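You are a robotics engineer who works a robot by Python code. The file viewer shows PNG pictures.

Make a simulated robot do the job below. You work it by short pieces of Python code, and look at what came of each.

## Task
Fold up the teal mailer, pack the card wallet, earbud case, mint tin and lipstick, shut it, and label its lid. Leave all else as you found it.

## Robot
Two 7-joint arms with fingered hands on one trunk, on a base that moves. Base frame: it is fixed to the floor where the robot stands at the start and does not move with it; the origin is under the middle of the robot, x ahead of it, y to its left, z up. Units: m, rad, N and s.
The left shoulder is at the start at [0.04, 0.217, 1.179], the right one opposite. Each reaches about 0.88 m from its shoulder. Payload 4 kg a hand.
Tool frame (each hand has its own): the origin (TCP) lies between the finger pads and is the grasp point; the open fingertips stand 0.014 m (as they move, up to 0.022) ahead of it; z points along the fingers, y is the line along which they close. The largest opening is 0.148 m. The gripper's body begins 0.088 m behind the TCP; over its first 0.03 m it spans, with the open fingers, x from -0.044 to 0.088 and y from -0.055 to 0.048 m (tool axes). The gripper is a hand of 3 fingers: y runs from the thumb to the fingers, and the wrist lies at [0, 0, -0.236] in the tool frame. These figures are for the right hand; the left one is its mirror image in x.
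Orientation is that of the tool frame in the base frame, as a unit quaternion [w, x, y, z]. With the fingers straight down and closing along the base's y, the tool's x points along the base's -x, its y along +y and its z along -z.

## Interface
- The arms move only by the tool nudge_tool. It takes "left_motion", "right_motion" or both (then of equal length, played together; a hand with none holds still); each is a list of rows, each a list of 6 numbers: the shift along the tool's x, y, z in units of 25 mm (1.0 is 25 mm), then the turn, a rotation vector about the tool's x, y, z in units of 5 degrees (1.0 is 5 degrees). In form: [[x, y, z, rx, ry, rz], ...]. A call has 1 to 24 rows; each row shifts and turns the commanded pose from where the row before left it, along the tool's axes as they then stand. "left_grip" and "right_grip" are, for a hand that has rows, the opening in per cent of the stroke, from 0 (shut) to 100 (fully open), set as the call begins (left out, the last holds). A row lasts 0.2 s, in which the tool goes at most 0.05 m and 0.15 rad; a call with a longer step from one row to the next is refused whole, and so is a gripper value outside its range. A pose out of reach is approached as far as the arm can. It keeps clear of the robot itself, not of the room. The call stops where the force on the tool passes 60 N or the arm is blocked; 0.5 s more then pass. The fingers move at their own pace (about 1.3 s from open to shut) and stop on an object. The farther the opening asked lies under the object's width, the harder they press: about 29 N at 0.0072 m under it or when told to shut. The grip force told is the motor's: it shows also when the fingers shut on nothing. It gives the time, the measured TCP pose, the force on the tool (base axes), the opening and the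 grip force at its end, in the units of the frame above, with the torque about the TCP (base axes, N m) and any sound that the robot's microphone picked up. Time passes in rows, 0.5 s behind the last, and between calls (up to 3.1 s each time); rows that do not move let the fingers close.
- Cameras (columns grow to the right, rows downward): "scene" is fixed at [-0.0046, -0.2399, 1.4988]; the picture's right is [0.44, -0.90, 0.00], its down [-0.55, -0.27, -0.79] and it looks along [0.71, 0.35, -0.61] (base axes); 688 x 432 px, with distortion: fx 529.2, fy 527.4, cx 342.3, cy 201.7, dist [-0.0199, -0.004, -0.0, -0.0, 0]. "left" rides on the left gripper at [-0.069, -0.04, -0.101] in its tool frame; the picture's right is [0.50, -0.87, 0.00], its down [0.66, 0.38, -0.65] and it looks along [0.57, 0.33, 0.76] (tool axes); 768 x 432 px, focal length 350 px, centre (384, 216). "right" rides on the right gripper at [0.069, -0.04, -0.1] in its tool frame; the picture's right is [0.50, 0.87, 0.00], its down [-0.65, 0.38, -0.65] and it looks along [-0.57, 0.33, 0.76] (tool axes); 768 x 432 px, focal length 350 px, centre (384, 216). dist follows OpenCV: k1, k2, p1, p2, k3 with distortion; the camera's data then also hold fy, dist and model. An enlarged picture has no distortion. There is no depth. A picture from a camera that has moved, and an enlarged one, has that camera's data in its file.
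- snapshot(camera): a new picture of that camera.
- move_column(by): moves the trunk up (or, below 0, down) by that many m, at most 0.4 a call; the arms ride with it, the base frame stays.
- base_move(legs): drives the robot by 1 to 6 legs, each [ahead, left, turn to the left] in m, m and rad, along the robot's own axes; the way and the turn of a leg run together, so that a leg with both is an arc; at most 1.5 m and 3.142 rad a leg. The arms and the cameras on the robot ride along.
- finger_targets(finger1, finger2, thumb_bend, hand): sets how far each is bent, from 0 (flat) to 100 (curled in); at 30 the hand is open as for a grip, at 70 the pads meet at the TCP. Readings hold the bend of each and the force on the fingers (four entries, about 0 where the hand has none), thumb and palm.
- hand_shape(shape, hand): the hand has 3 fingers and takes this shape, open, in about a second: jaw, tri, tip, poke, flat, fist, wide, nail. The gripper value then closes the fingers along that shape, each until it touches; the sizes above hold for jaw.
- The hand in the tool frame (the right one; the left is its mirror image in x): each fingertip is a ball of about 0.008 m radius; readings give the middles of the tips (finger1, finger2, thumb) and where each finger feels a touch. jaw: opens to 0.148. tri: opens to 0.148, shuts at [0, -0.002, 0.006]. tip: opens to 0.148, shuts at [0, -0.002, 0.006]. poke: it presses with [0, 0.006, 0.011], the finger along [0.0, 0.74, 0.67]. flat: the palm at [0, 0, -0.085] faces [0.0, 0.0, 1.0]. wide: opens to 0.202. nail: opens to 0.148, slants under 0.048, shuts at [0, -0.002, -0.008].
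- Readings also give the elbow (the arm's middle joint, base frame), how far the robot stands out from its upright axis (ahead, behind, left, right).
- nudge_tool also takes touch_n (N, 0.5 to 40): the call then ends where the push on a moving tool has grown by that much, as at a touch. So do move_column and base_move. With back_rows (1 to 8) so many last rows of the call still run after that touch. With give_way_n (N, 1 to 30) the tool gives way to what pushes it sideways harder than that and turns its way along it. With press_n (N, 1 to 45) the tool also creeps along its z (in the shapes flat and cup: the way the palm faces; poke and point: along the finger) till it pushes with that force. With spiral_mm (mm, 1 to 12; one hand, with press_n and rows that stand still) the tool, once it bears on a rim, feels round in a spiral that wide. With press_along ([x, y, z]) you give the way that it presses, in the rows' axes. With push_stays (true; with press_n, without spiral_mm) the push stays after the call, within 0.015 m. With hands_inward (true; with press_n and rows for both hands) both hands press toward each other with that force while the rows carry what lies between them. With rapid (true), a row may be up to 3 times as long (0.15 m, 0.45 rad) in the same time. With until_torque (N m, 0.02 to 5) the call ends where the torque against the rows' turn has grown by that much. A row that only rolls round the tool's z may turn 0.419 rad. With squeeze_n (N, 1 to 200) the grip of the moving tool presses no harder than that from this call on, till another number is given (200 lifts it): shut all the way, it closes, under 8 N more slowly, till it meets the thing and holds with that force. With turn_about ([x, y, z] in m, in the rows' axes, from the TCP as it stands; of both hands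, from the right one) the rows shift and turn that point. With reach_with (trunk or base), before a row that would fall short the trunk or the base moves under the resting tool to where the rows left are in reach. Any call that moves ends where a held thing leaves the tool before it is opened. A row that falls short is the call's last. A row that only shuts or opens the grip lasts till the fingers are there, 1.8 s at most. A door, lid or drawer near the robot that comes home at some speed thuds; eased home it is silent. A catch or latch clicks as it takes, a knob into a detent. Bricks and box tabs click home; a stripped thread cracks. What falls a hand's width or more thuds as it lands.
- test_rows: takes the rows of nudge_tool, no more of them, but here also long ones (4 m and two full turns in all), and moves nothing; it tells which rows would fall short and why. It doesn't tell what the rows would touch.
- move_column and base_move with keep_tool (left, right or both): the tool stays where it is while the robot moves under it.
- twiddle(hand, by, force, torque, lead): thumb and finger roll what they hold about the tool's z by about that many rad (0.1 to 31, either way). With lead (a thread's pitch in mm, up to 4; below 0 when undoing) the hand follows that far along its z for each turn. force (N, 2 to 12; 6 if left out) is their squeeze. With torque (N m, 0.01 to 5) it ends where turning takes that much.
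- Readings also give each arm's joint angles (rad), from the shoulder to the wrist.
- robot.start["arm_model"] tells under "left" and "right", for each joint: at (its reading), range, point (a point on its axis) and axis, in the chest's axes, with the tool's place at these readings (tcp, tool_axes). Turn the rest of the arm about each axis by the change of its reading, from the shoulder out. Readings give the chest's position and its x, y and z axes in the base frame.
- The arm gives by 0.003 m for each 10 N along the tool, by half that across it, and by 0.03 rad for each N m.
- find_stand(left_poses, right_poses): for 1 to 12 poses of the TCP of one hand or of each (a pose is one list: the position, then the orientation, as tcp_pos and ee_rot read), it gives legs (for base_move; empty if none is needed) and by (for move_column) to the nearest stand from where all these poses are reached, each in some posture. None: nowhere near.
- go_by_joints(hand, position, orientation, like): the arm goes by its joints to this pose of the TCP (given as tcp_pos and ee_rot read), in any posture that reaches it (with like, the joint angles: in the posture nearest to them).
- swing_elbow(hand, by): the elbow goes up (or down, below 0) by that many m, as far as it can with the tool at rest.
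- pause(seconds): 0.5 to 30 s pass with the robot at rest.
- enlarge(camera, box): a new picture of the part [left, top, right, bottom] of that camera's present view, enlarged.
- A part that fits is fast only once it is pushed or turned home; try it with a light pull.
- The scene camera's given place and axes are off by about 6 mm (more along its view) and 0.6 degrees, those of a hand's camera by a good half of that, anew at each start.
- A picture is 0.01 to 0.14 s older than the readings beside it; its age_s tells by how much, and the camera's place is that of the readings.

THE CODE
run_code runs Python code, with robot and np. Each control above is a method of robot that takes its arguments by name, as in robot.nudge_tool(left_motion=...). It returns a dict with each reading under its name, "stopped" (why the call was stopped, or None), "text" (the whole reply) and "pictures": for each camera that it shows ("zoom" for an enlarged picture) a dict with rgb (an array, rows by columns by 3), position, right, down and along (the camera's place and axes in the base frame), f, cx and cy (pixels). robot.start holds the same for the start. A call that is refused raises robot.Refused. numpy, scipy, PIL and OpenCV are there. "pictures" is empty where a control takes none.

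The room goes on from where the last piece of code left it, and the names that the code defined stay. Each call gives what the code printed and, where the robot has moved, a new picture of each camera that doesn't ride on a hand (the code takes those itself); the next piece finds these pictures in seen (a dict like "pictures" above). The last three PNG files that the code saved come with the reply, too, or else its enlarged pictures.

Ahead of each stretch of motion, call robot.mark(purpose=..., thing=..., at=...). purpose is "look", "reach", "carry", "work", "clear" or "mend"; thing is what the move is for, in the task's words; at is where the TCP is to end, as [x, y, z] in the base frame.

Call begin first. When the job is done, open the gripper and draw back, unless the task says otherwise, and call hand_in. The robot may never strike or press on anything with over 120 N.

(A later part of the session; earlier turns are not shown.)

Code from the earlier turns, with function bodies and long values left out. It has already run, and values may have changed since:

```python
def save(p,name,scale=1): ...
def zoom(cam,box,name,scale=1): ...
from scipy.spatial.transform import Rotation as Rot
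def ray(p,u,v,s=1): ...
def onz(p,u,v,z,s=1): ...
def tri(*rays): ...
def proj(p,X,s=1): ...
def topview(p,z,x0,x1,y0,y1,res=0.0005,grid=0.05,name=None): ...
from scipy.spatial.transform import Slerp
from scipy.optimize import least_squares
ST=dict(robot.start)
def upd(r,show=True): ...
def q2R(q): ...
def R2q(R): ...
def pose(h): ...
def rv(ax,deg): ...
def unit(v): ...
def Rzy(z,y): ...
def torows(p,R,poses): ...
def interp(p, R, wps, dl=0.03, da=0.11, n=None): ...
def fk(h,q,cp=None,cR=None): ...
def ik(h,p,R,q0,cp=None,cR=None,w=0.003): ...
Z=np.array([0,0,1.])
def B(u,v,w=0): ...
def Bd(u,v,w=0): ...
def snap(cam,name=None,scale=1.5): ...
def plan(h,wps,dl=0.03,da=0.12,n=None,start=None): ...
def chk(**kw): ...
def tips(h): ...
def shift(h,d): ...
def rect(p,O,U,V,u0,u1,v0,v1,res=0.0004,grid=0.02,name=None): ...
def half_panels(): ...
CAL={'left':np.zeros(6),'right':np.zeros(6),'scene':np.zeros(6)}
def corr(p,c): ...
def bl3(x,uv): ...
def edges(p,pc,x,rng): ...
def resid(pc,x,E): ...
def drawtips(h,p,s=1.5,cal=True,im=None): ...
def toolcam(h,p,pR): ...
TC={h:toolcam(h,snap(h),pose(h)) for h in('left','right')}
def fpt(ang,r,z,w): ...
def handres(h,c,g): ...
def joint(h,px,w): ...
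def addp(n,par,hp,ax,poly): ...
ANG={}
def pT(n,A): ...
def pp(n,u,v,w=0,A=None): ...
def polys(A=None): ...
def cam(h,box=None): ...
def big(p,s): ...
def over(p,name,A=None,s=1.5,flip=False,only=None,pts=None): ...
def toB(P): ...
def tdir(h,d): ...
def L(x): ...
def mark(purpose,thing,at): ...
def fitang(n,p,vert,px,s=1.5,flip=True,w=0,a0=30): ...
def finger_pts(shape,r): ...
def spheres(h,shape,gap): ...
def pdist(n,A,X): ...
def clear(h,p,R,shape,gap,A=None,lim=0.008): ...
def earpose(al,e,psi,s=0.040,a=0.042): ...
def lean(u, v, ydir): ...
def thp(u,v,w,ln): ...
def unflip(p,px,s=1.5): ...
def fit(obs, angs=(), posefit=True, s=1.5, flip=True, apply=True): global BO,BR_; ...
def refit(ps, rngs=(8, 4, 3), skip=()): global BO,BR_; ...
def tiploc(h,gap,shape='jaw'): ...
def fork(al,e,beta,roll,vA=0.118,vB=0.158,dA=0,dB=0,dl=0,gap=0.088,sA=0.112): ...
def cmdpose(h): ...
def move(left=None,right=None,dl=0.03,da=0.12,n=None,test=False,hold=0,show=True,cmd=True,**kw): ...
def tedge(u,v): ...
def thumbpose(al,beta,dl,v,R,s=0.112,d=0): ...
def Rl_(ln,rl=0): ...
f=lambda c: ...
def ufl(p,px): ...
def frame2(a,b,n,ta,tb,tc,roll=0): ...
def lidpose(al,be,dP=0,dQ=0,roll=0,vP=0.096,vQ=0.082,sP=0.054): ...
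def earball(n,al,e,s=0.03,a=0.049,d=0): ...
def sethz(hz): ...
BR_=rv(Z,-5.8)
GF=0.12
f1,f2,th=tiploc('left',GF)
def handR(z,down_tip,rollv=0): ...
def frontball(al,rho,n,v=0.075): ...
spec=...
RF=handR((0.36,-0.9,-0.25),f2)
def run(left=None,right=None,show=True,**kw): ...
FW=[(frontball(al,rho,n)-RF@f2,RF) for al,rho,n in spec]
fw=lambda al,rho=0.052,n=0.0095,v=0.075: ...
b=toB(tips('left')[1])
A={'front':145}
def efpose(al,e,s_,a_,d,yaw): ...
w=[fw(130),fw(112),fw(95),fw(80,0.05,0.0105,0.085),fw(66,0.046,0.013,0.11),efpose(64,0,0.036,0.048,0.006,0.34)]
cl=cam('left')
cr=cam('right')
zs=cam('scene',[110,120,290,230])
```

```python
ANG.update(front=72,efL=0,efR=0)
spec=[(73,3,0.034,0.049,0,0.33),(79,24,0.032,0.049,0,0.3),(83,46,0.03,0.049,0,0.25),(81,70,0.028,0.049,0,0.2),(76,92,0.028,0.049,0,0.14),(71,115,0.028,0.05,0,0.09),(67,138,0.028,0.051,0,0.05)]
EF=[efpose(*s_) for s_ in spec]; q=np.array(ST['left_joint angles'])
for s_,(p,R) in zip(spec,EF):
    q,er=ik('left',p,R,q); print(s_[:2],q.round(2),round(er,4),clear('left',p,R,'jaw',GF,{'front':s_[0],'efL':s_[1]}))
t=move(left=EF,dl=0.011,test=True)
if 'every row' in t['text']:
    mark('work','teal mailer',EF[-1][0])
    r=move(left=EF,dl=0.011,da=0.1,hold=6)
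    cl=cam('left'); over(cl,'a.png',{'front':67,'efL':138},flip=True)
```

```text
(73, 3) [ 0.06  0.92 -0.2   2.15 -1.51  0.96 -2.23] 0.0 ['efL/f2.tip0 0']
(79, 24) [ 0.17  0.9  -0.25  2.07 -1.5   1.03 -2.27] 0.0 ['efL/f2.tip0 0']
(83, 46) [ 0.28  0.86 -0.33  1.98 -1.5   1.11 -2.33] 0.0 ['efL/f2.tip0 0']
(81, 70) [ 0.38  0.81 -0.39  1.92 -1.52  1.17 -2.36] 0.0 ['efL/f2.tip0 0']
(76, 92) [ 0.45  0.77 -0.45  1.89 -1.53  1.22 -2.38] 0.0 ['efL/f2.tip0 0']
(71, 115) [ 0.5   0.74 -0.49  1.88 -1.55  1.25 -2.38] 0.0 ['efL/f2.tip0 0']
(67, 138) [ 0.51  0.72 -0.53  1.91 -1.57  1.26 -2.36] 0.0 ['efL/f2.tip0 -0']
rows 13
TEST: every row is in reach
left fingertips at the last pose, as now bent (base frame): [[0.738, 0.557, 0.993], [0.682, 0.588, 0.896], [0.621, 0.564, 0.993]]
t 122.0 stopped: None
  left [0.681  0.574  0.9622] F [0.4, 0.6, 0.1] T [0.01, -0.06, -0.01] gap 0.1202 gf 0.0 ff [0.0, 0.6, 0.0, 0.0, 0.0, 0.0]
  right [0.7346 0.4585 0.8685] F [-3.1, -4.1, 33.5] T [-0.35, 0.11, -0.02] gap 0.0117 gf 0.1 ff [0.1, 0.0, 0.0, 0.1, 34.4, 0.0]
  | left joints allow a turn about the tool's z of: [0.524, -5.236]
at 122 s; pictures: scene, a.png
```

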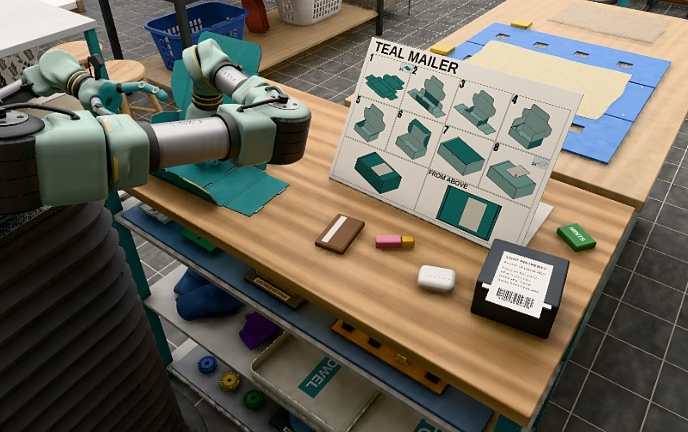

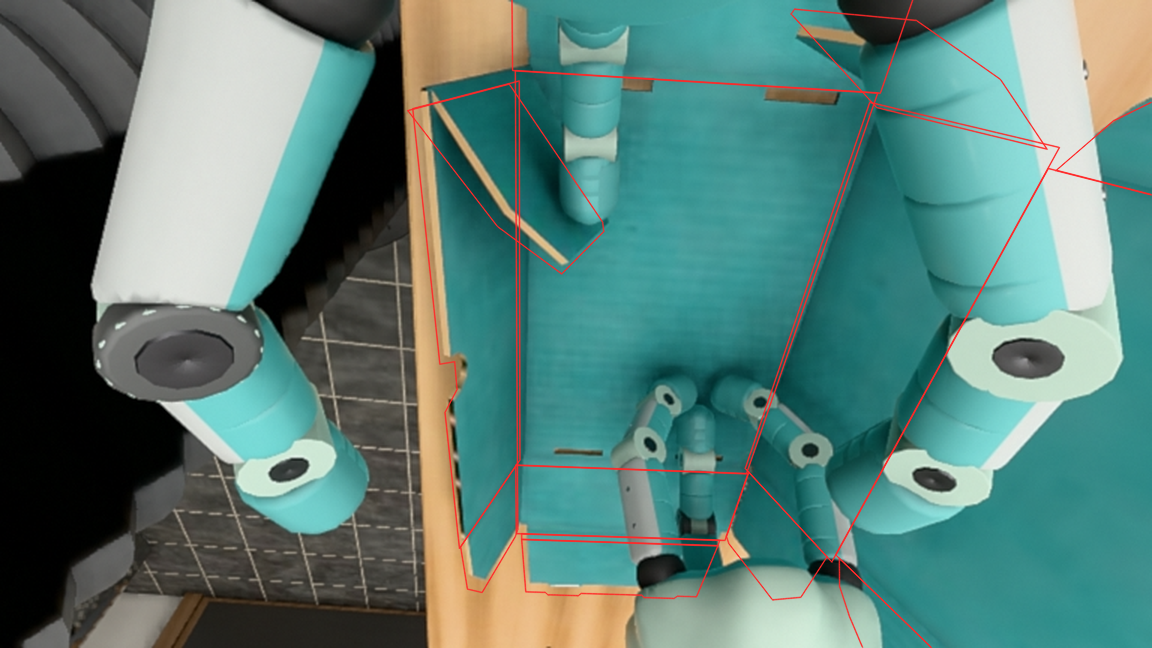

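```python
print(ST['left_bend'],ST['left_finger_gap'],ST['right_bend'],ST['right_finger_gap'])
_fp=finger_pts
def finger_pts(shape,r):
    if r>0.083:
        t=(r-0.082)/0.027; tip=np.array([r,0.006-0.018*t]); a=np.radians(13+27*t); D=tip-0.026*np.array([np.sin(a),np.cos(a)])
        Bs=np.array([0.033,-0.1]); d=np.linalg.norm(D-Bs); l1,l2=0.0578,0.0333
        x=min(l1,(d*d+l1*l1-l2*l2)/(2*d)); e=(D-Bs)/d; M=Bs+x*e+np.sqrt(max(0,l1*l1-x*x))*np.array([e[1],-e[0]]); return tip,D,M,Bs
    return _fp(shape,r)
ANG.update(front=72,efL=64,ebL=62,back=65)
def cupR(eps,yaw=0): e=np.radians(eps); return Rzy(Bd(yaw,-np.cos(e),-np.sin(e)),-Z)
THc=np.array([0,-0.03,0.008]); GC=[0.201,0.201,0.043]
def sideball(g,phi,rho=0.053,n=0.0095,sv=1,u=0):
    k='L' if sv>0 else 'R'; return pp('i'+k,u,sv*(0.1789+rho),-0.0015-n,{'o'+k:g,'s'+k:phi/2,'i'+k:phi/2})
spec=[(0,0,0.082,0.012,24),(0,0,0.066,0.014,24),(3,5,0.063,0.0095,24),(15,14,0.059,0.0095,24),(32,20,0.056,0.0095,24),(50,22,0.054,0.0095,22),(68,23,0.054,0.0095,15),(84,24,0.054,0.0095,8),(90,36,0.054,0.0095,4)]
SW=[]; q=np.array(ST['left_joint angles']); q[6]+=1
for g,phi,rho,n,eps in spec:
    R=cupR(eps); p=sideball(g,phi,rho,n)-R@THc; SW.append((p,R)); q,er=ik('left',p,R,q)
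    A={'oL':g,'sL':phi/2,'iL':phi/2,'efL':max(64,min(88,g+10)),'ebL':max(62,min(88,g+10))}
    print(g,toB(p+R@THc),toB(p+R@np.array([0,0.0545,-0.012])),q.round(2),round(er,4),clear('left',p,R,'jaw',GC,A))
```

```text
[37.0, 38.0, 37.0] 0.1202 [67.0, 67.0, 67.0] 0.0117
0 [ 0.      0.2609 -0.0135] [ 0.      0.3135 -0.0826] [ 0.66  0.83 -0.72  0.99 -1.53  1.85 -2.39] 0.0003 []
0 [-0.      0.2449 -0.0155] [-0.      0.2975 -0.0846] [ 0.64  0.82 -0.7   1.04 -1.53  1.81 -2.33] 0.0 ['iL/th.tip 4']
3 [0.     0.2425 0.0019] [ 0.      0.2951 -0.0672] [ 0.64  0.84 -0.69  1.11 -1.52  1.79 -2.27] 0.0 ['iL/th.tip0 -0']
15 [0.     0.2324 0.0382] [ 0.      0.285  -0.0309] [ 0.64  0.88 -0.65  1.24 -1.5   1.76 -2.13] 0.0 ['iL/th.tip -1']
32 [0.     0.2093 0.0759] [0.     0.2619 0.0068] [ 0.65  0.89 -0.61  1.39 -1.5   1.71 -1.96] 0.0 ['iL/th.tip0 1']
50 [-0.      0.1779  0.1028] [0.     0.2281 0.032 ] [ 0.65  0.87 -0.57  1.49 -1.48  1.65 -1.83] 0.0 ['iL/th.tip0 2']
68 [-0.      0.1412  0.1199] [-0.      0.1824  0.0434] [ 0.61  0.79 -0.52  1.53 -1.43  1.58 -1.77] 0.0 ['iL/th.tip0 2']
84 [0.     0.1054 0.1245] [0.     0.1369 0.0436] [ 0.56  0.7  -0.49  1.55 -1.38  1.51 -1.76] 0.0 ['iL/th.tip0 2']
90 [0.     0.0808 0.1196] [0.     0.1067 0.0367] [ 0.53  0.63 -0.49  1.54 -1.36  1.47 -1.78] 0.0 ['front/f2.tip 2', 'back/f1.tip0 -2', 'efL/f2.tip 2', 'ebL/f1.tip -1', 'iL/th.tip0 2']
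at 122 s; pictures: none, as the robot has not moved
```

```python
ppre=(SW[0][0]+Bd(0,0.01,0),SW[0][1])
cL=cmdpose('left'); cR=cmdpose('right')
mid=Slerp([0,1],Rot.from_matrix([EF[3][1],ppre[1]]))
w=[EF[5],EF[4],EF[3],(EF[3][0]+Bd(0,0.05,0.008),mid(0.15).as_matrix()),(B(-0.01,0.262,0.07),mid(0.7).as_matrix()),(B(0,0.286,0.015),mid(0.92).as_matrix()),ppre]
pL=interp(*cL,w,dl=0.022,da=0.11); print(len(pL))
for p,R in pL[3:]: print(toB(p),clear('left',p,R,'jaw',GF))
piv=cR[0]+cR[1]@np.array(ST['right_fingertips'][2]); Rt=rv(Bd(0,1),-12)
print(BR_.T@(Rt@cR[1])[:,2])
tgt=(piv+Rt@(cR[0]-piv)+[0,0,0.0035],Rt@cR[1])
pR=[cR]*5+interp(*cR,[tgt],n=len(pL)-5)
t=robot.test_rows(left_motion=torows(*cL,pL),right_motion=torows(*cR,pR)); print(t['text'])
```

```text
16
[-0.0285  0.1389  0.1035] []
[-0.0285  0.1597  0.1069] []
[-0.0263  0.1787  0.1034] []
[-0.0227  0.1968  0.0962] []
[-0.0192  0.2149  0.0889] []
[-0.0157  0.233   0.0816] []
[-0.0121  0.2511  0.0744] []
[-0.0086  0.2653  0.0625] []
[-0.0052  0.2736  0.0434] []
[-0.0017  0.2819  0.0244] []
[0.     0.2869 0.0043] []
[-0.      0.2887 -0.0167] []
[-0.      0.2904 -0.0377] []
[ 0.2102  0.1959 -0.9578]
every row is in reach
left fingertips at the last pose, as now bent (base frame): [[0.808, 0.801, 0.782], [0.69, 0.815, 0.783], [0.744, 0.767, 0.876]]
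right fingertips at the last pose, as now bent (base frame): [[0.722, 0.468, 0.848], [0.746, 0.466, 0.853], [0.732, 0.448, 0.849]]
at 122 s; pictures: scene
```

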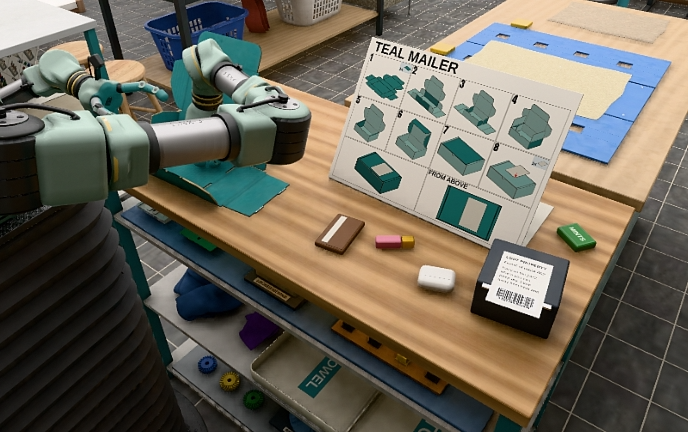

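```python
tgt=(piv+Rt@(cR[0]-piv)+[0,0,0.007],Rt@cR[1]); pR=[cR]*5+interp(*cR,[tgt],n=len(pL)-5)
mark('reach','teal mailer',ppre[0])
r=run(pL,pR)
r=upd(robot.hand_shape(shape='wide',hand='left'),False); print(r['left_bend'],r['left_fingertips'])
r=upd(robot.finger_targets(thumb_bend=58,hand='left')); print(r['left_bend'],r['left_fingertips'])
cl=cam('left');cr=cam('right')
over(cl,'a.png',flip=True);over(cr,'b.png',flip=True)
```

```text
t 125.8 stopped: None
  left [0.7485 0.7995 0.8149] F [0.3, 0.2, 0.3] T [0.01, -0.01, -0.03] gap 0.1206 gf 0.1 ff [0.0, 0.1, 0.0, 0.0, 0.1, 0.0]
  right [0.7329 0.4596 0.8698] F [-5.3, -1.8, 24.0] T [-0.25, 0.13, -0.02] gap 0.0106 gf 0.0 ff [0.0, 0.1, 0.0, 0.0, 24.6, 0.0]
  | left joints allow a turn about the tool's z of: [0.524, -5.411]
  | right joints allow a turn about the tool's z of: [0.873, -6.109]
[7.0, 5.0, 1.0] [[-0.0939, 0.0544, -0.0108], [0.0955, 0.0549, -0.0112], [0.0001, -0.1091, -0.0133]]
t 128.0 stopped: None
  left [0.7486 0.7996 0.8147] F [-0.2, -0.2, -0.9] T [0.02, 0.04, -0.01] gap 0.1369 gf 0.1 ff [0.1, 0.0, 0.0, 0.0, 0.1, 0.0]
  right [0.7322 0.4583 0.8693] F [-3.8, -0.9, 23.3] T [-0.22, 0.14, -0.08] gap 0.0128 gf 0.1 ff [0.8, 0.0, 0.1, 0.1, 22.3, 0.0]
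[6.0, 4.0, 11.0] [[-0.0939, 0.0544, -0.0108], [0.0964, 0.0552, -0.0119], [0.0003, -0.0633, 0.0129]]
at 128 s; pictures: scene, a.png, b.png
```

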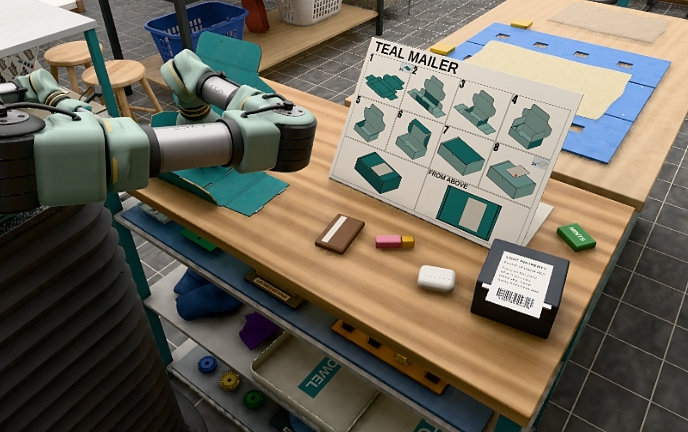

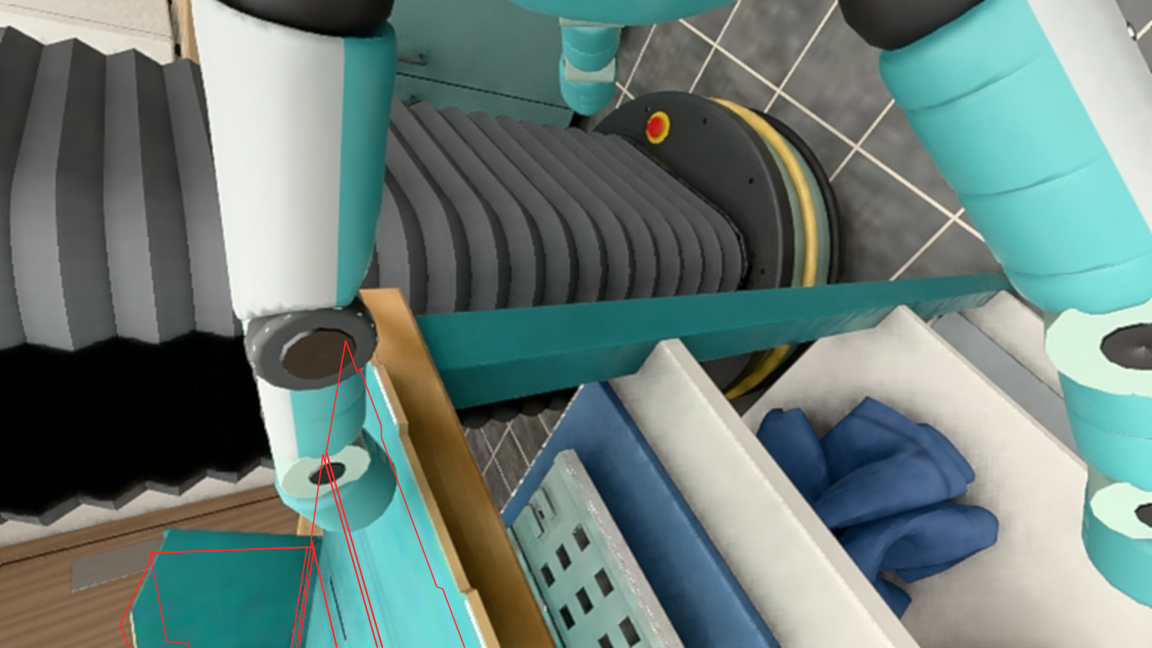

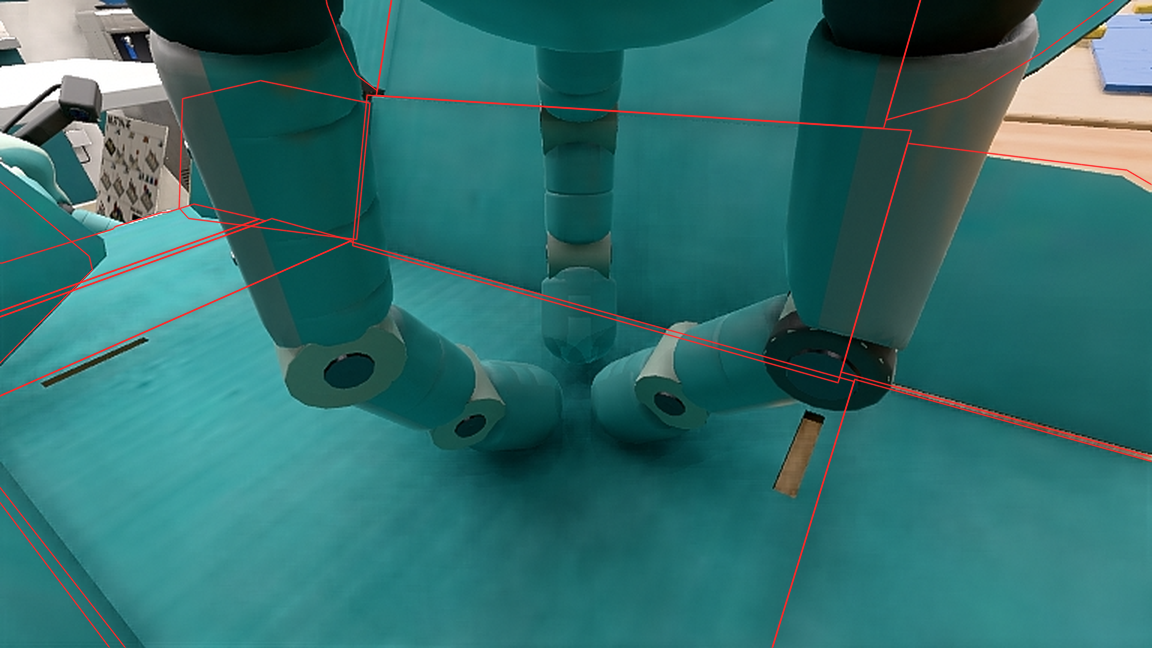

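```python
r=upd(robot.pause(seconds=0.5),False); print(r['left_bend'],r['left_fingertips'],toB(tips('left')))
cl=cam('left'); z=cam('left',[400,0,640,260]); over(z,'a.png',flip=True)
print(toB(cl['position']))
for px in[(375,365),(399,424),(465,589)]: print(toB(onz(cl,*unflip(cl,px),0.8545,1.5)))
print('table',[toB(onz(cl,*unflip(cl,px),0.8515,1.5)) for px in[(398,289),(372,290)]])
```

```text
[6.0, 4.0, 11.0] [[-0.0939, 0.0544, -0.0108], [0.0964, 0.0552, -0.0119], [0.0003, -0.0633, 0.0129]] [[ 0.0936  0.3221 -0.085 ]
 [-0.0967  0.3234 -0.0855]
 [-0.0007  0.2529  0.013 ]]
[0.0685 0.3676 0.0442]
[-0.0365  0.2566  0.    ]
[-0.0145  0.2568  0.    ]
[0.0306 0.2565 0.    ]
table [array([-0.0388,  0.2819, -0.003 ]), array([-0.0563,  0.2679, -0.003 ])]
at 128 s; pictures: scene, a.png
```

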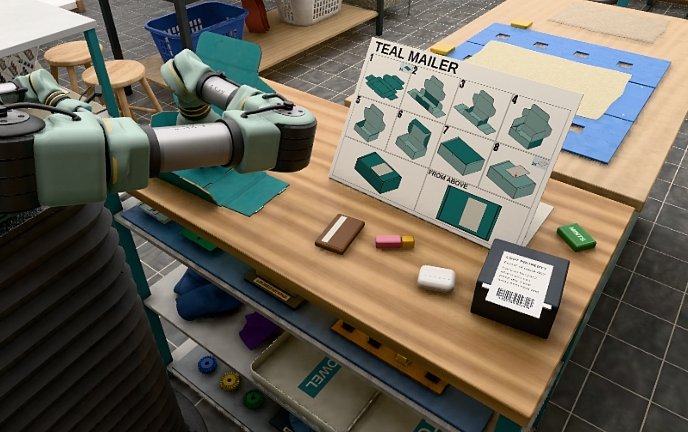

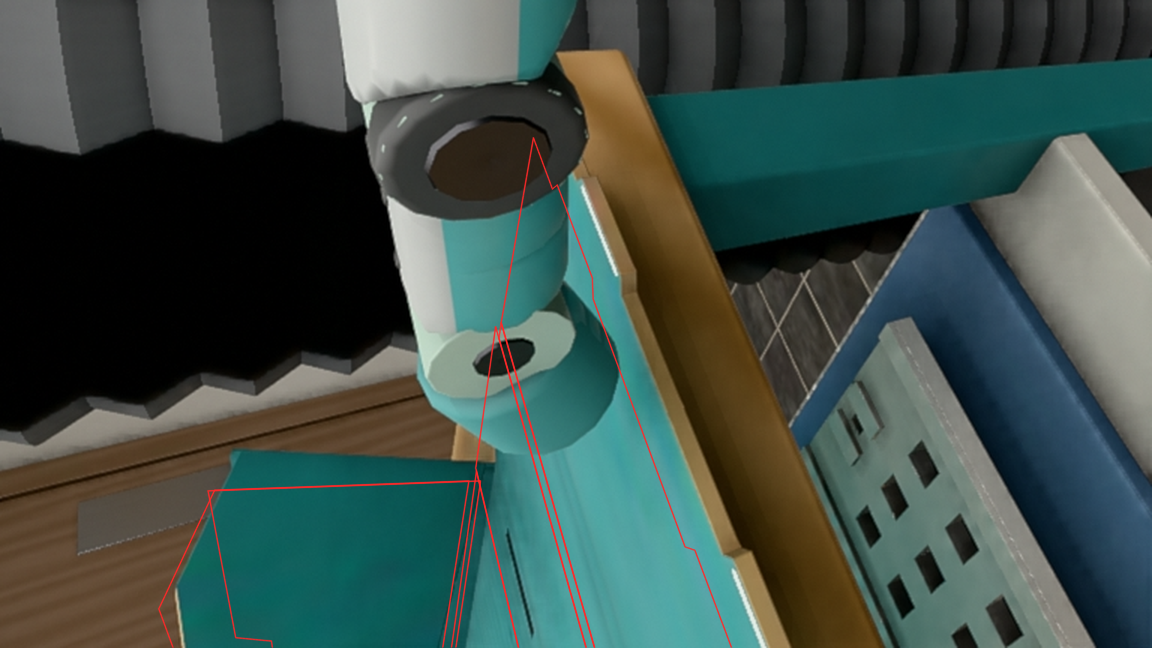

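```python
r=upd(robot.finger_targets(thumb_bend=68,hand='left')); print(r['left_bend'],r['left_fingertips'],toB(tips('left')))
cl=cam('left'); over(cl,'a.png',flip=True)
```

```text
t 129.6 stopped: None
  left [0.7486 0.7994 0.8147] F [0.6, -0.3, -1.1] T [0.03, -0.03, 0.0] gap 0.1185 gf 0.0 ff [0.0, 0.0, 0.0, 0.0, 0.1, 0.0]
  right [0.7322 0.4581 0.8696] F [-4.8, -1.7, 24.3] T [-0.23, 0.15, -0.04] gap 0.0112 gf 0.1 ff [0.4, 0.0, 0.0, 0.0, 23.6, 0.0]
[6.0, 4.0, 23.0] [[-0.0939, 0.0544, -0.0108], [0.0964, 0.0552, -0.0119], [-0.0002, -0.0366, 0.0169]] [[ 0.0937  0.322  -0.0851]
 [-0.0966  0.3233 -0.0856]
 [-0.      0.2599 -0.0131]]
at 130 s; pictures: scene, a.png
```

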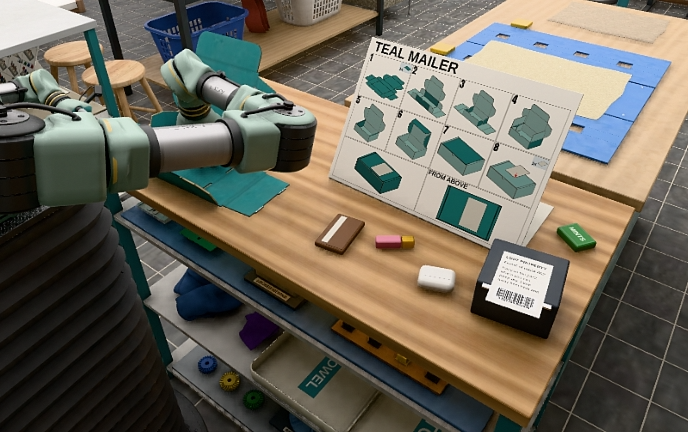

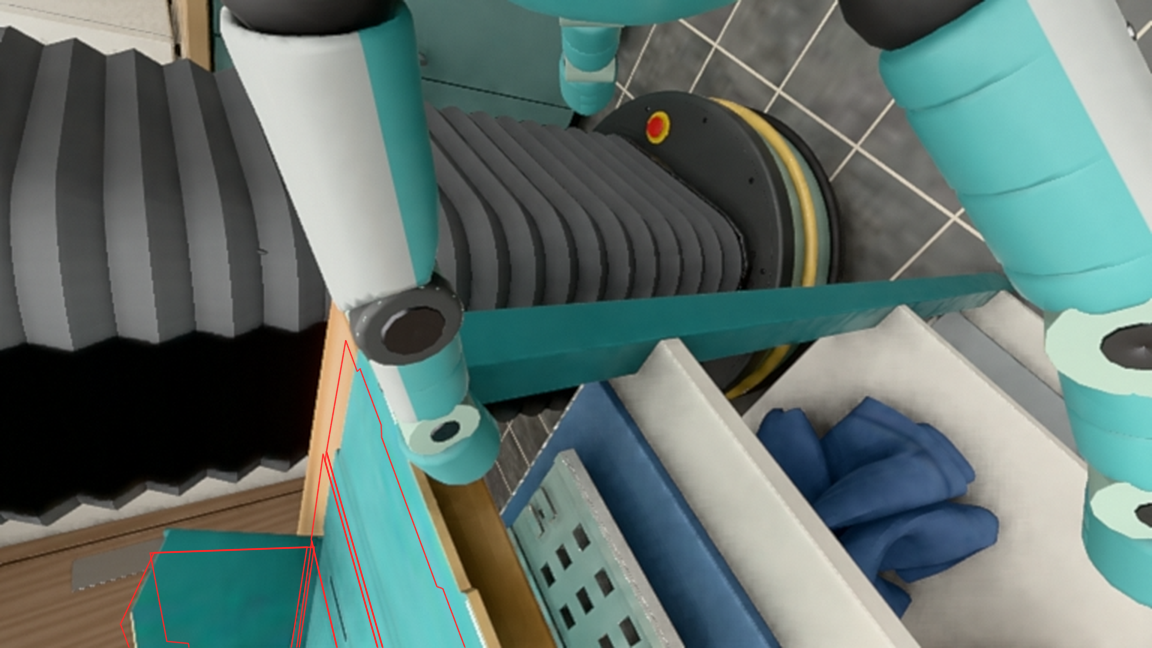

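```python
_fp2=finger_pts
def finger_pts(shape,r):
    if shape=='wide':
        a=np.arcsin((r-0.033)/0.117); Bs=np.array([0.033,-0.1]); e=np.array([np.sin(a),np.cos(a)]); return Bs+0.117*e,Bs+0.091*e,Bs+0.0578*e,Bs
    return _fp2(shape,r)
def wg(*rs): return [2*(r-0.0085) for r in rs]
BO=B(0.003,0.004,0)
THc=np.array([0,-0.0366,0.0169]); GC=wg(0.109,0.110,0.0366)
spec=[(0,0,0.074,0.0165,22),(0,0,0.0625,0.0165,22),(3,5,0.060,0.0095,22),(15,14,0.057,0.0095,22),(32,20,0.055,0.0095,22),(50,22,0.053,0.0095,20),(68,23,0.053,0.0095,14),(84,24,0.053,0.0095,7)]
SW=[]; q=np.array(ST['left_joint angles'])
for g,phi,rho,n,eps in spec:
    R=cupR(eps); p=sideball(g,phi,rho,n)-R@THc; SW.append((p,R)); q,er=ik('left',p,R,q)
    A={'oL':g,'sL':phi/2,'iL':phi/2,'efL':max(64,min(88,g+10)),'ebL':max(62,min(88,g+10))}
    print(g,toB(p+R@THc),toB(p+R@np.array([0,0.0545,-0.011])),q.round(2),round(er,4),clear('left',p,R,'wide',GC,A))
mark('work','teal mailer',SW[4][0])
r=move(left=SW[:5],dl=0.009,hold=1,squeeze_n=12)
print(r['left_fingertips'])
cl=cam('left');cr=cam('right'); A={'oL':32,'sL':10,'iL':10}
over(cl,'a.png',A,flip=True);over(cr,'b.png',A,flip=True)
```

```text
0 [ 0.      0.2529 -0.018 ] [-0.      0.3129 -0.092 ] [ 0.7   0.8  -0.78  0.87 -1.51  1.91 -2.5 ] 0.0 []
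0 [-0.      0.2414 -0.018 ] [-0.      0.3014 -0.092 ] [ 0.68  0.8  -0.76  0.92 -1.5   1.87 -2.45] 0.0 ['iL/th.tip 6']
3 [-0.      0.2395  0.0015] [-0.      0.2995 -0.0725] [ 0.68  0.83 -0.74  1.   -1.49  1.85 -2.37] 0.0 ['iL/th.tip -1']
15 [0.     0.2307 0.0372] [ 0.      0.2907 -0.0368] [ 0.67  0.87 -0.69  1.14 -1.47  1.81 -2.23] 0.0 ['iL/th.tip0 -0']
32 [0.     0.2086 0.0751] [-0.      0.2686  0.0011] [ 0.67  0.9  -0.65  1.3  -1.45  1.74 -2.06] 0.0 ['iL/th.tip0 -0']
50 [0.     0.1776 0.1019] [0.     0.2349 0.0258] [ 0.66  0.88 -0.61  1.42 -1.43  1.67 -1.92] 0.0 ['iL/th.tip0 -0']
68 [-0.      0.1412  0.1189] [0.     0.1903 0.0372] [ 0.62  0.81 -0.56  1.47 -1.37  1.59 -1.85] 0.0 ['iL/th.tip0 -0']
84 [0.     0.1057 0.1235] [0.     0.1445 0.0365] [ 0.57  0.72 -0.53  1.49 -1.32  1.53 -1.84] 0.0 ['iL/th.tip0 -0']
t 133.1 stopped: None
  left [0.7465 0.7512 0.9023] F [-0.8, 0.7, -0.6] T [0.06, -0.03, -0.02] gap 0.1229 gf 0.8 ff [0.0, 0.0, 0.0, 0.1, 0.9, 0.0]
  right [0.7323 0.4585 0.8695] F [-4.9, -1.8, 23.1] T [-0.24, 0.18, -0.03] gap 0.0121 gf 0.0 ff [2.4, 0.1, 0.1, 0.0, 21.4, 0.0]
  | left joints allow a turn about the tool's z of: [0.873, -5.061]
[[-0.0939, 0.0544, -0.0108], [0.0964, 0.0552, -0.0119], [0.0, -0.0441, 0.0164]]
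at 133 s; pictures: scene, a.png, b.png
```

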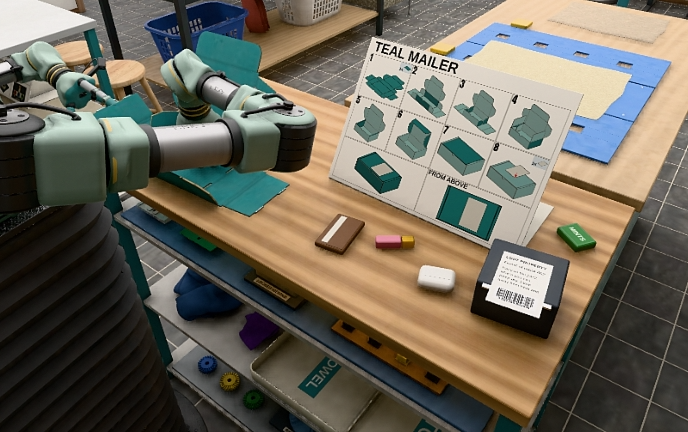

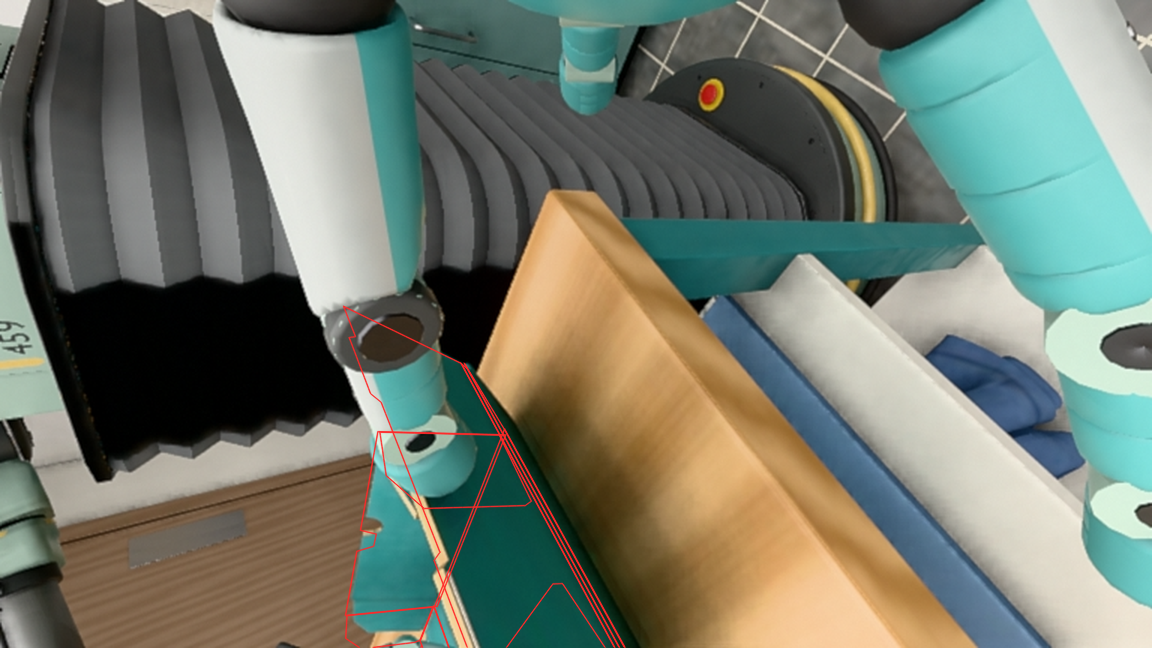

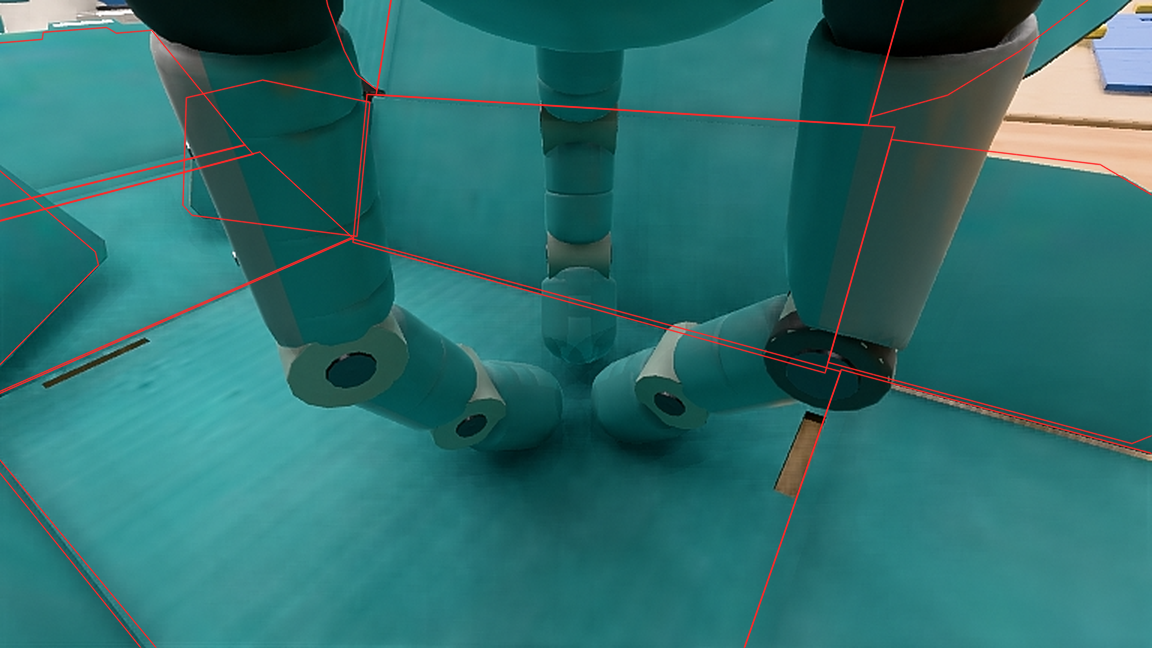

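```python
THc=np.array(ST['left_fingertips'][2])
spec=[(40,21,0.051,0.0095,22),(52,22,0.049,0.0095,19),(68,23,0.048,0.0095,12),(83,24,0.048,0.0095,5)]
SW=[]
for g,phi,rho,n,eps in spec:
    R=cupR(eps); p=sideball(g,phi,rho,n)-R@THc; SW.append((p,R)); A={'oL':g,'sL':phi/2,'iL':phi/2,'efL':max(64,min(88,g+10)),'ebL':max(62,min(88,g+10))}
    print(g,toB(p+R@THc),toB(p+R@np.array([0,0.0545,-0.011])),clear('left',p,R,'wide',wg(0.109,0.11,0.044),A))
```

```text
40 [0.     0.1943 0.0856] [0.     0.2566 0.0045] ['iL/th.tip0 0']
52 [-0.      0.1728  0.1004] [-0.      0.2308  0.0161] ['iL/th.tip0 -0']
68 [0.     0.1413 0.1139] [-0.      0.1886  0.0231] ['iL/th.tip0 -0']
83 [0.     0.1093 0.1188] [-0.      0.1452  0.0229] ['iL/th.tip0 -0']
at 133 s; pictures: none, as the robot has not moved
```

```python
mark('work','teal mailer',SW[-1][0])
r=move(left=SW,dl=0.009,hold=1)
print(r['left_fingertips'],toB(tips('left')))
cl=cam('left');cr=cam('right'); A={'oL':83,'sL':12,'iL':12,'efL':84,'ebL':84}
over(cl,'a.png',A,flip=True);over(cr,'b.png',A,flip=True);zs=cam('scene',[60,40,240,170]); over(zs,'c.png',A)
```

```text
t 136.2 stopped: None
  left [0.7334 0.6431 0.9306] F [-0.5, 1.5, 0.4] T [-0.04, 0.0, -0.04] gap 0.1238 gf 0.8 ff [0.0, 0.0, 0.0, 0.0, 0.8, 0.0]
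  right [0.7323 0.4584 0.8697] F [-4.4, -1.6, 24.2] T [-0.2, 0.15, -0.02] gap 0.0115 gf 0.2 ff [4.0, 0.0, 0.0, 0.0, 20.0, 0.0]
  | left joints allow a turn about the tool's z of: [1.047, -5.934]
[[-0.0939, 0.0544, -0.0108], [0.0964, 0.0552, -0.0119], [-0.0001, -0.0451, 0.0159]] [[ 0.0938  0.1446  0.0222]
 [-0.0965  0.146   0.0228]
 [ 0.0006  0.1094  0.1196]]
at 136 s; pictures: scene, a.png, b.png, c.png
```

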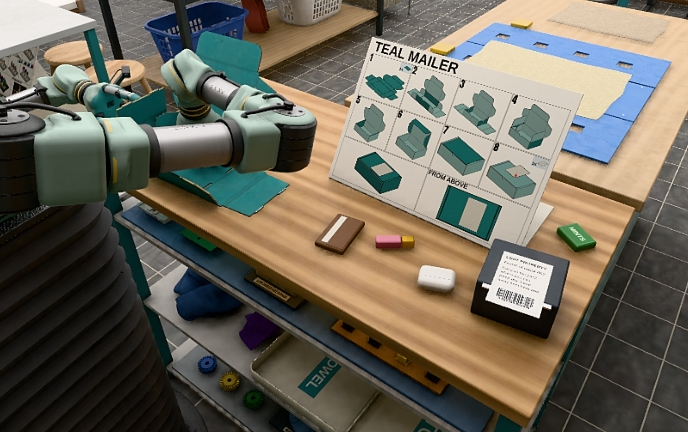

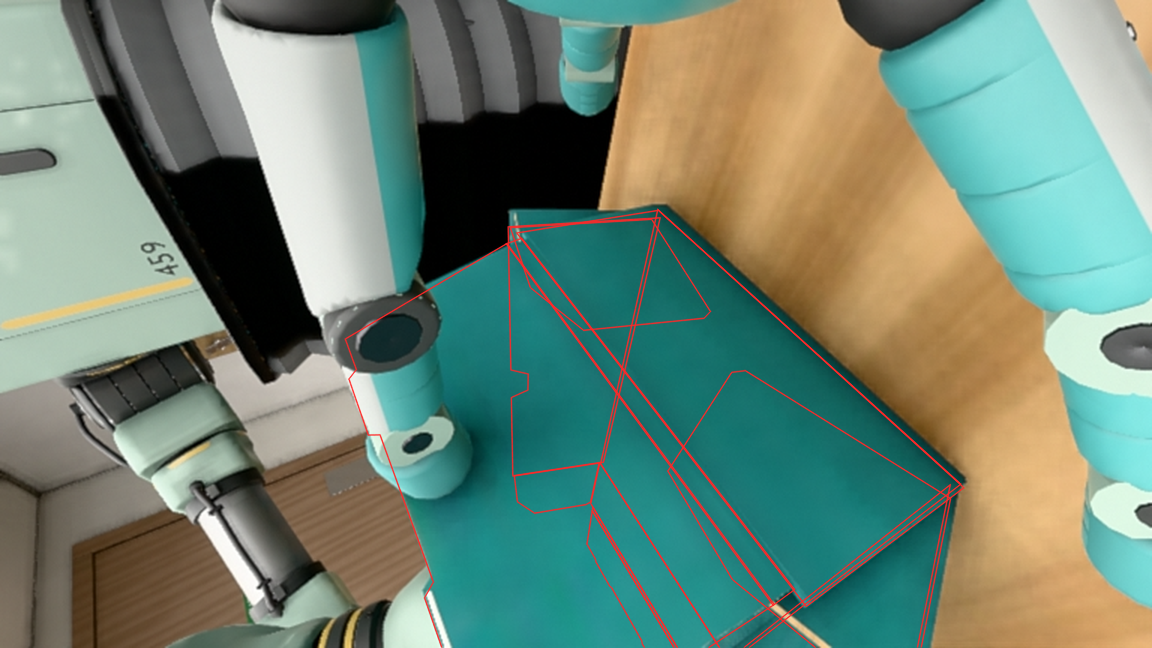

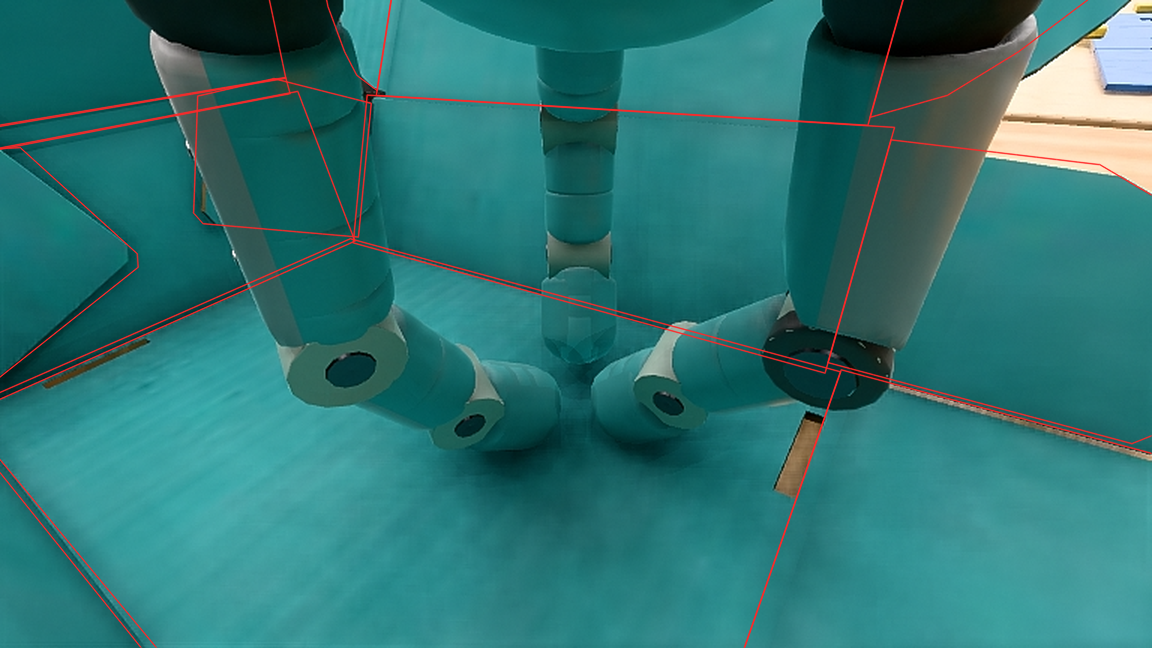

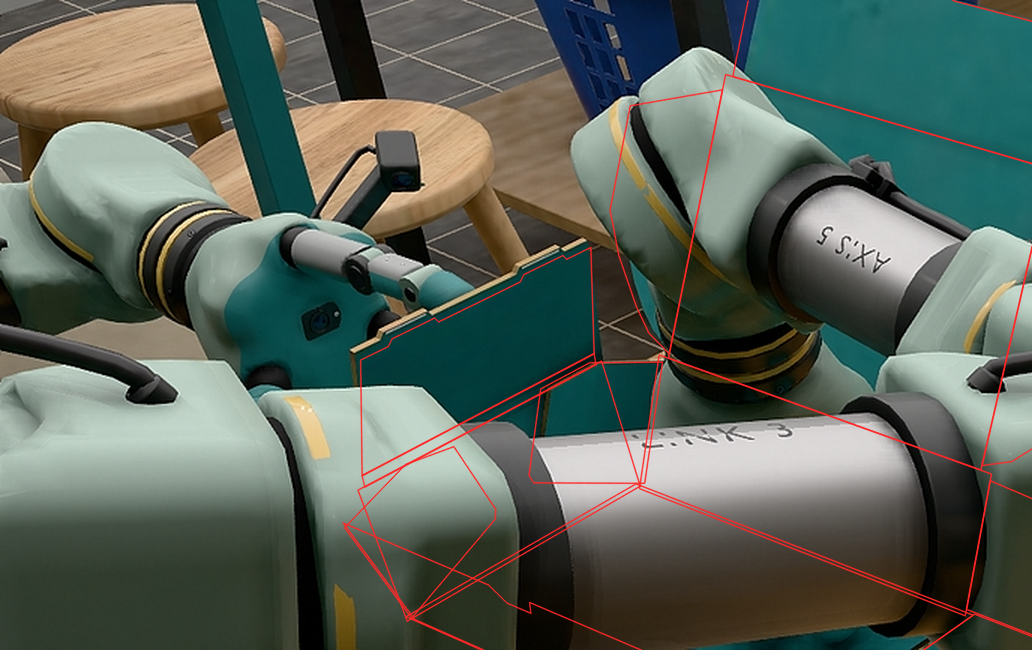

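```python
mark('work','teal mailer',pose('left')[0])
r=upd(robot.finger_targets(thumb_bend=75,hand='left')); print(r['left_bend'],r['left_fingertips'],toB(tips('left')))
cl=cam('left'); ANG.update(oL=85,sL=13,iL=13,efL=85,ebL=85,front=67)
over(cl,'a.png',flip=True)
```

```text
t 137.6 stopped: None
  left [0.7334 0.6431 0.9305] F [-1.2, 0.5, -0.6] T [-0.02, 0.01, -0.02] gap 0.1312 gf 0.3 ff [0.1, 0.0, 0.0, 0.0, 0.6, 0.0]
  right [0.7322 0.4584 0.8705] F [-5.1, -1.3, 23.4] T [-0.21, 0.11, -0.02] gap 0.0104 gf 0.1 ff [1.8, 0.0, 0.0, 0.0, 22.2, 0.0]
[6.0, 4.0, 30.0] [[-0.0939, 0.0544, -0.0108], [0.0964, 0.0552, -0.0119], [0.0001, -0.0549, 0.0168]] [[ 0.0938  0.1447  0.0222]
 [-0.0965  0.1461  0.0228]
 [ 0.0005  0.1075  0.1292]]
at 138 s; pictures: scene, a.png
```

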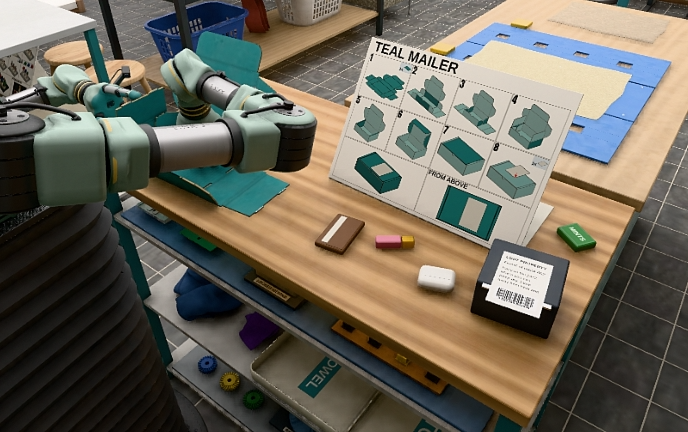

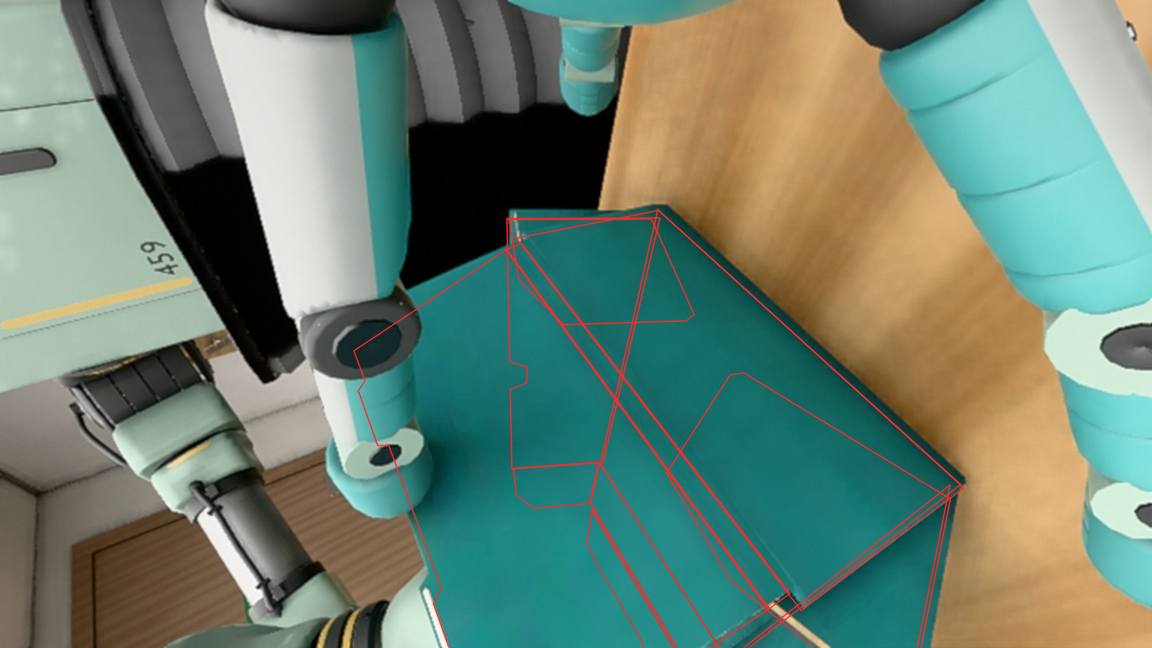

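```python
pc=corr(TC['left'],CAL['left'])
def thj(px,w):
    f=lambda x:(proj(pc,fpt(-90,x[0],x[1],w)*[-1,1,1],1.5)[0]-(np.array([1151,647])-np.array(px)))
    return least_squares(f,[0.05,-0.03]).x
for nm,M,D,T in[('58',(318,351),(327,473),(0.0633,0.0129)),('68',(414,328),(445,431),(0.0366,0.0169)),('68b',(392,338),(417,443),(0.0451,0.0159)),('75',(370,343),(386,455),(0.0549,0.0168)),('jaw.12',(183,359),(287,470),(0.068,0.006))]:
    m=thj(M,0.0106); d=thj(D,0.0089); b=np.array([0.033,-0.1]); T=np.array(T)
    an=lambda a,b_:round(np.degrees(np.arctan2(*(b_-a))),1)
    print(nm,m,d,an(b,m),an(m,d),an(d,T))
print(r['text'])
z=cam('scene',[110,75,180,120]); save(z,'a.png',1.3)
```

```text
58 [ 0.0537 -0.0462] [ 0.0633 -0.014 ] 21.1 16.5 0.1
68 [ 0.0402 -0.0434] [ 0.041  -0.0099] 7.2 1.4 -9.4
68b [ 0.0437 -0.0431] [ 0.0469 -0.0102] 10.7 5.4 -3.9
75 [ 0.0469 -0.0439] [ 0.053 -0.011] 13.9 10.4 4.0
jaw.12 [ 0.0675 -0.0534] [ 0.0679 -0.0201] 36.5 0.8 0.2
t: 137.6
left_tcp_pos: [0.7334, 0.6431, 0.9305]
left_ee_rot: [-0.043, 0.042, 0.737, -0.673]
left_contact_force: [-1.2, 0.5, -0.6]
left_mean force: [0.05, 0.8, -0.3]
left_wrist_torque: [-0.02, 0.01, -0.02]
left_finger_gap: 0.1312
left_finger_force: 0.3
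left_shape: fingers
left_bend: [6.0, 4.0, 30.0]
left_finger forces: [0.1, 0.0, 0.0, 0.0, 0.6, 0.0]
left_fingertips: [[-0.0939, 0.0544, -0.0108], [0.0964, 0.0552, -0.0119], [0.0001, -0.0549, 0.0168]]
left_touch: [-, -, [0.0003, -0.0543, 0.0231]]
left_joint angles: [0.536, 0.709, -0.518, 1.457, -1.307, 1.545, -1.897]
left_elbow: [0.4948, 0.9644, 0.9488]
right_tcp_pos: [0.7322, 0.4584, 0.8705]
right_ee_rot: [0.113, 0.039, 0.988, 0.092]
right_contact_force: [-5.1, -1.3, 23.4]
right_mean force: [-5.12, -1.37, 24.53]
right_wrist_torque: [-0.21, 0.11, -0.02]
right_finger_gap: 0.0104
right_finger_force: 0.1
right_shape: jaw
right_bend: [66.0, 67.0, 68.0]
right_finger forces: [1.8, 0.0, 0.0, 0.0, 22.2, 0.0]
right_fingertips: [[0.013, 0.0071, 0.0056], [-0.0122, 0.007, 0.0056], [0.0004, -0.0115, 0.0052]]
right_touch: [[0.0149, 0.0021, 0.0142], -, [0.0046, -0.0132, 0.0143]]
right_joint angles: [1.283, 0.464, -1.461, 1.892, -2.515, 1.677, 2.464]
right_elbow: [0.5793, 0.156, 1.0889]
trunk travel left (down, up): [-0.351, 0.155]
robot x, y, heading: [0.2433, 0.5446, -0.093]
stands out: [0.584, 0.276, 0.521, 0.414]
chest position: [0.246, 0.5444, 1.18]
chest axes: [[0.9953, -0.0965, -0.0011], [0.0965, 0.9953, -0.0009], [0.0012, 0.0008, 1.0]]
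at 138 s; pictures: a.png
```

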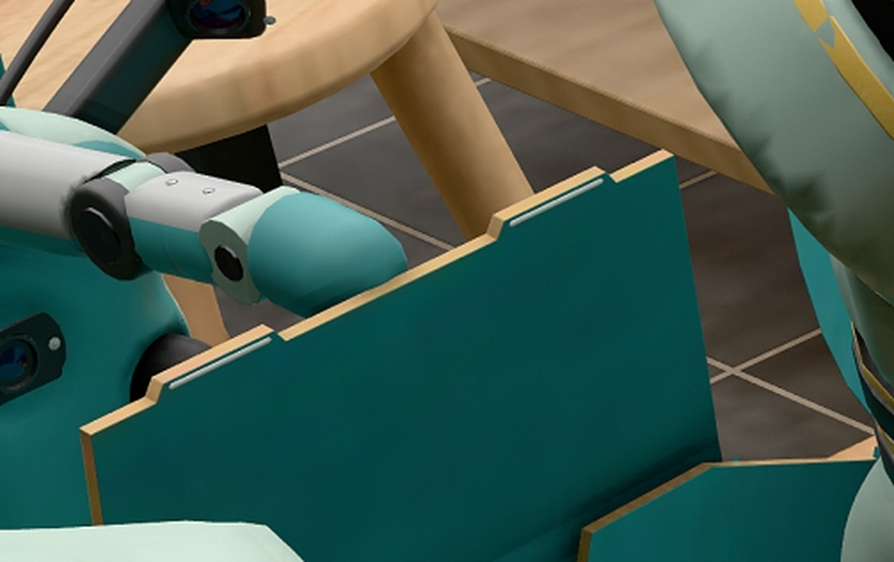

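```python
import inspect
ps=cam('scene'); pl=cam('left'); pr=cam('right')
over(ps,'a.png'); over(pl,'b.png',flip=True); over(pr,'c.png',flip=True)
```

```text
at 138 s; pictures: a.png, b.png, c.png
```

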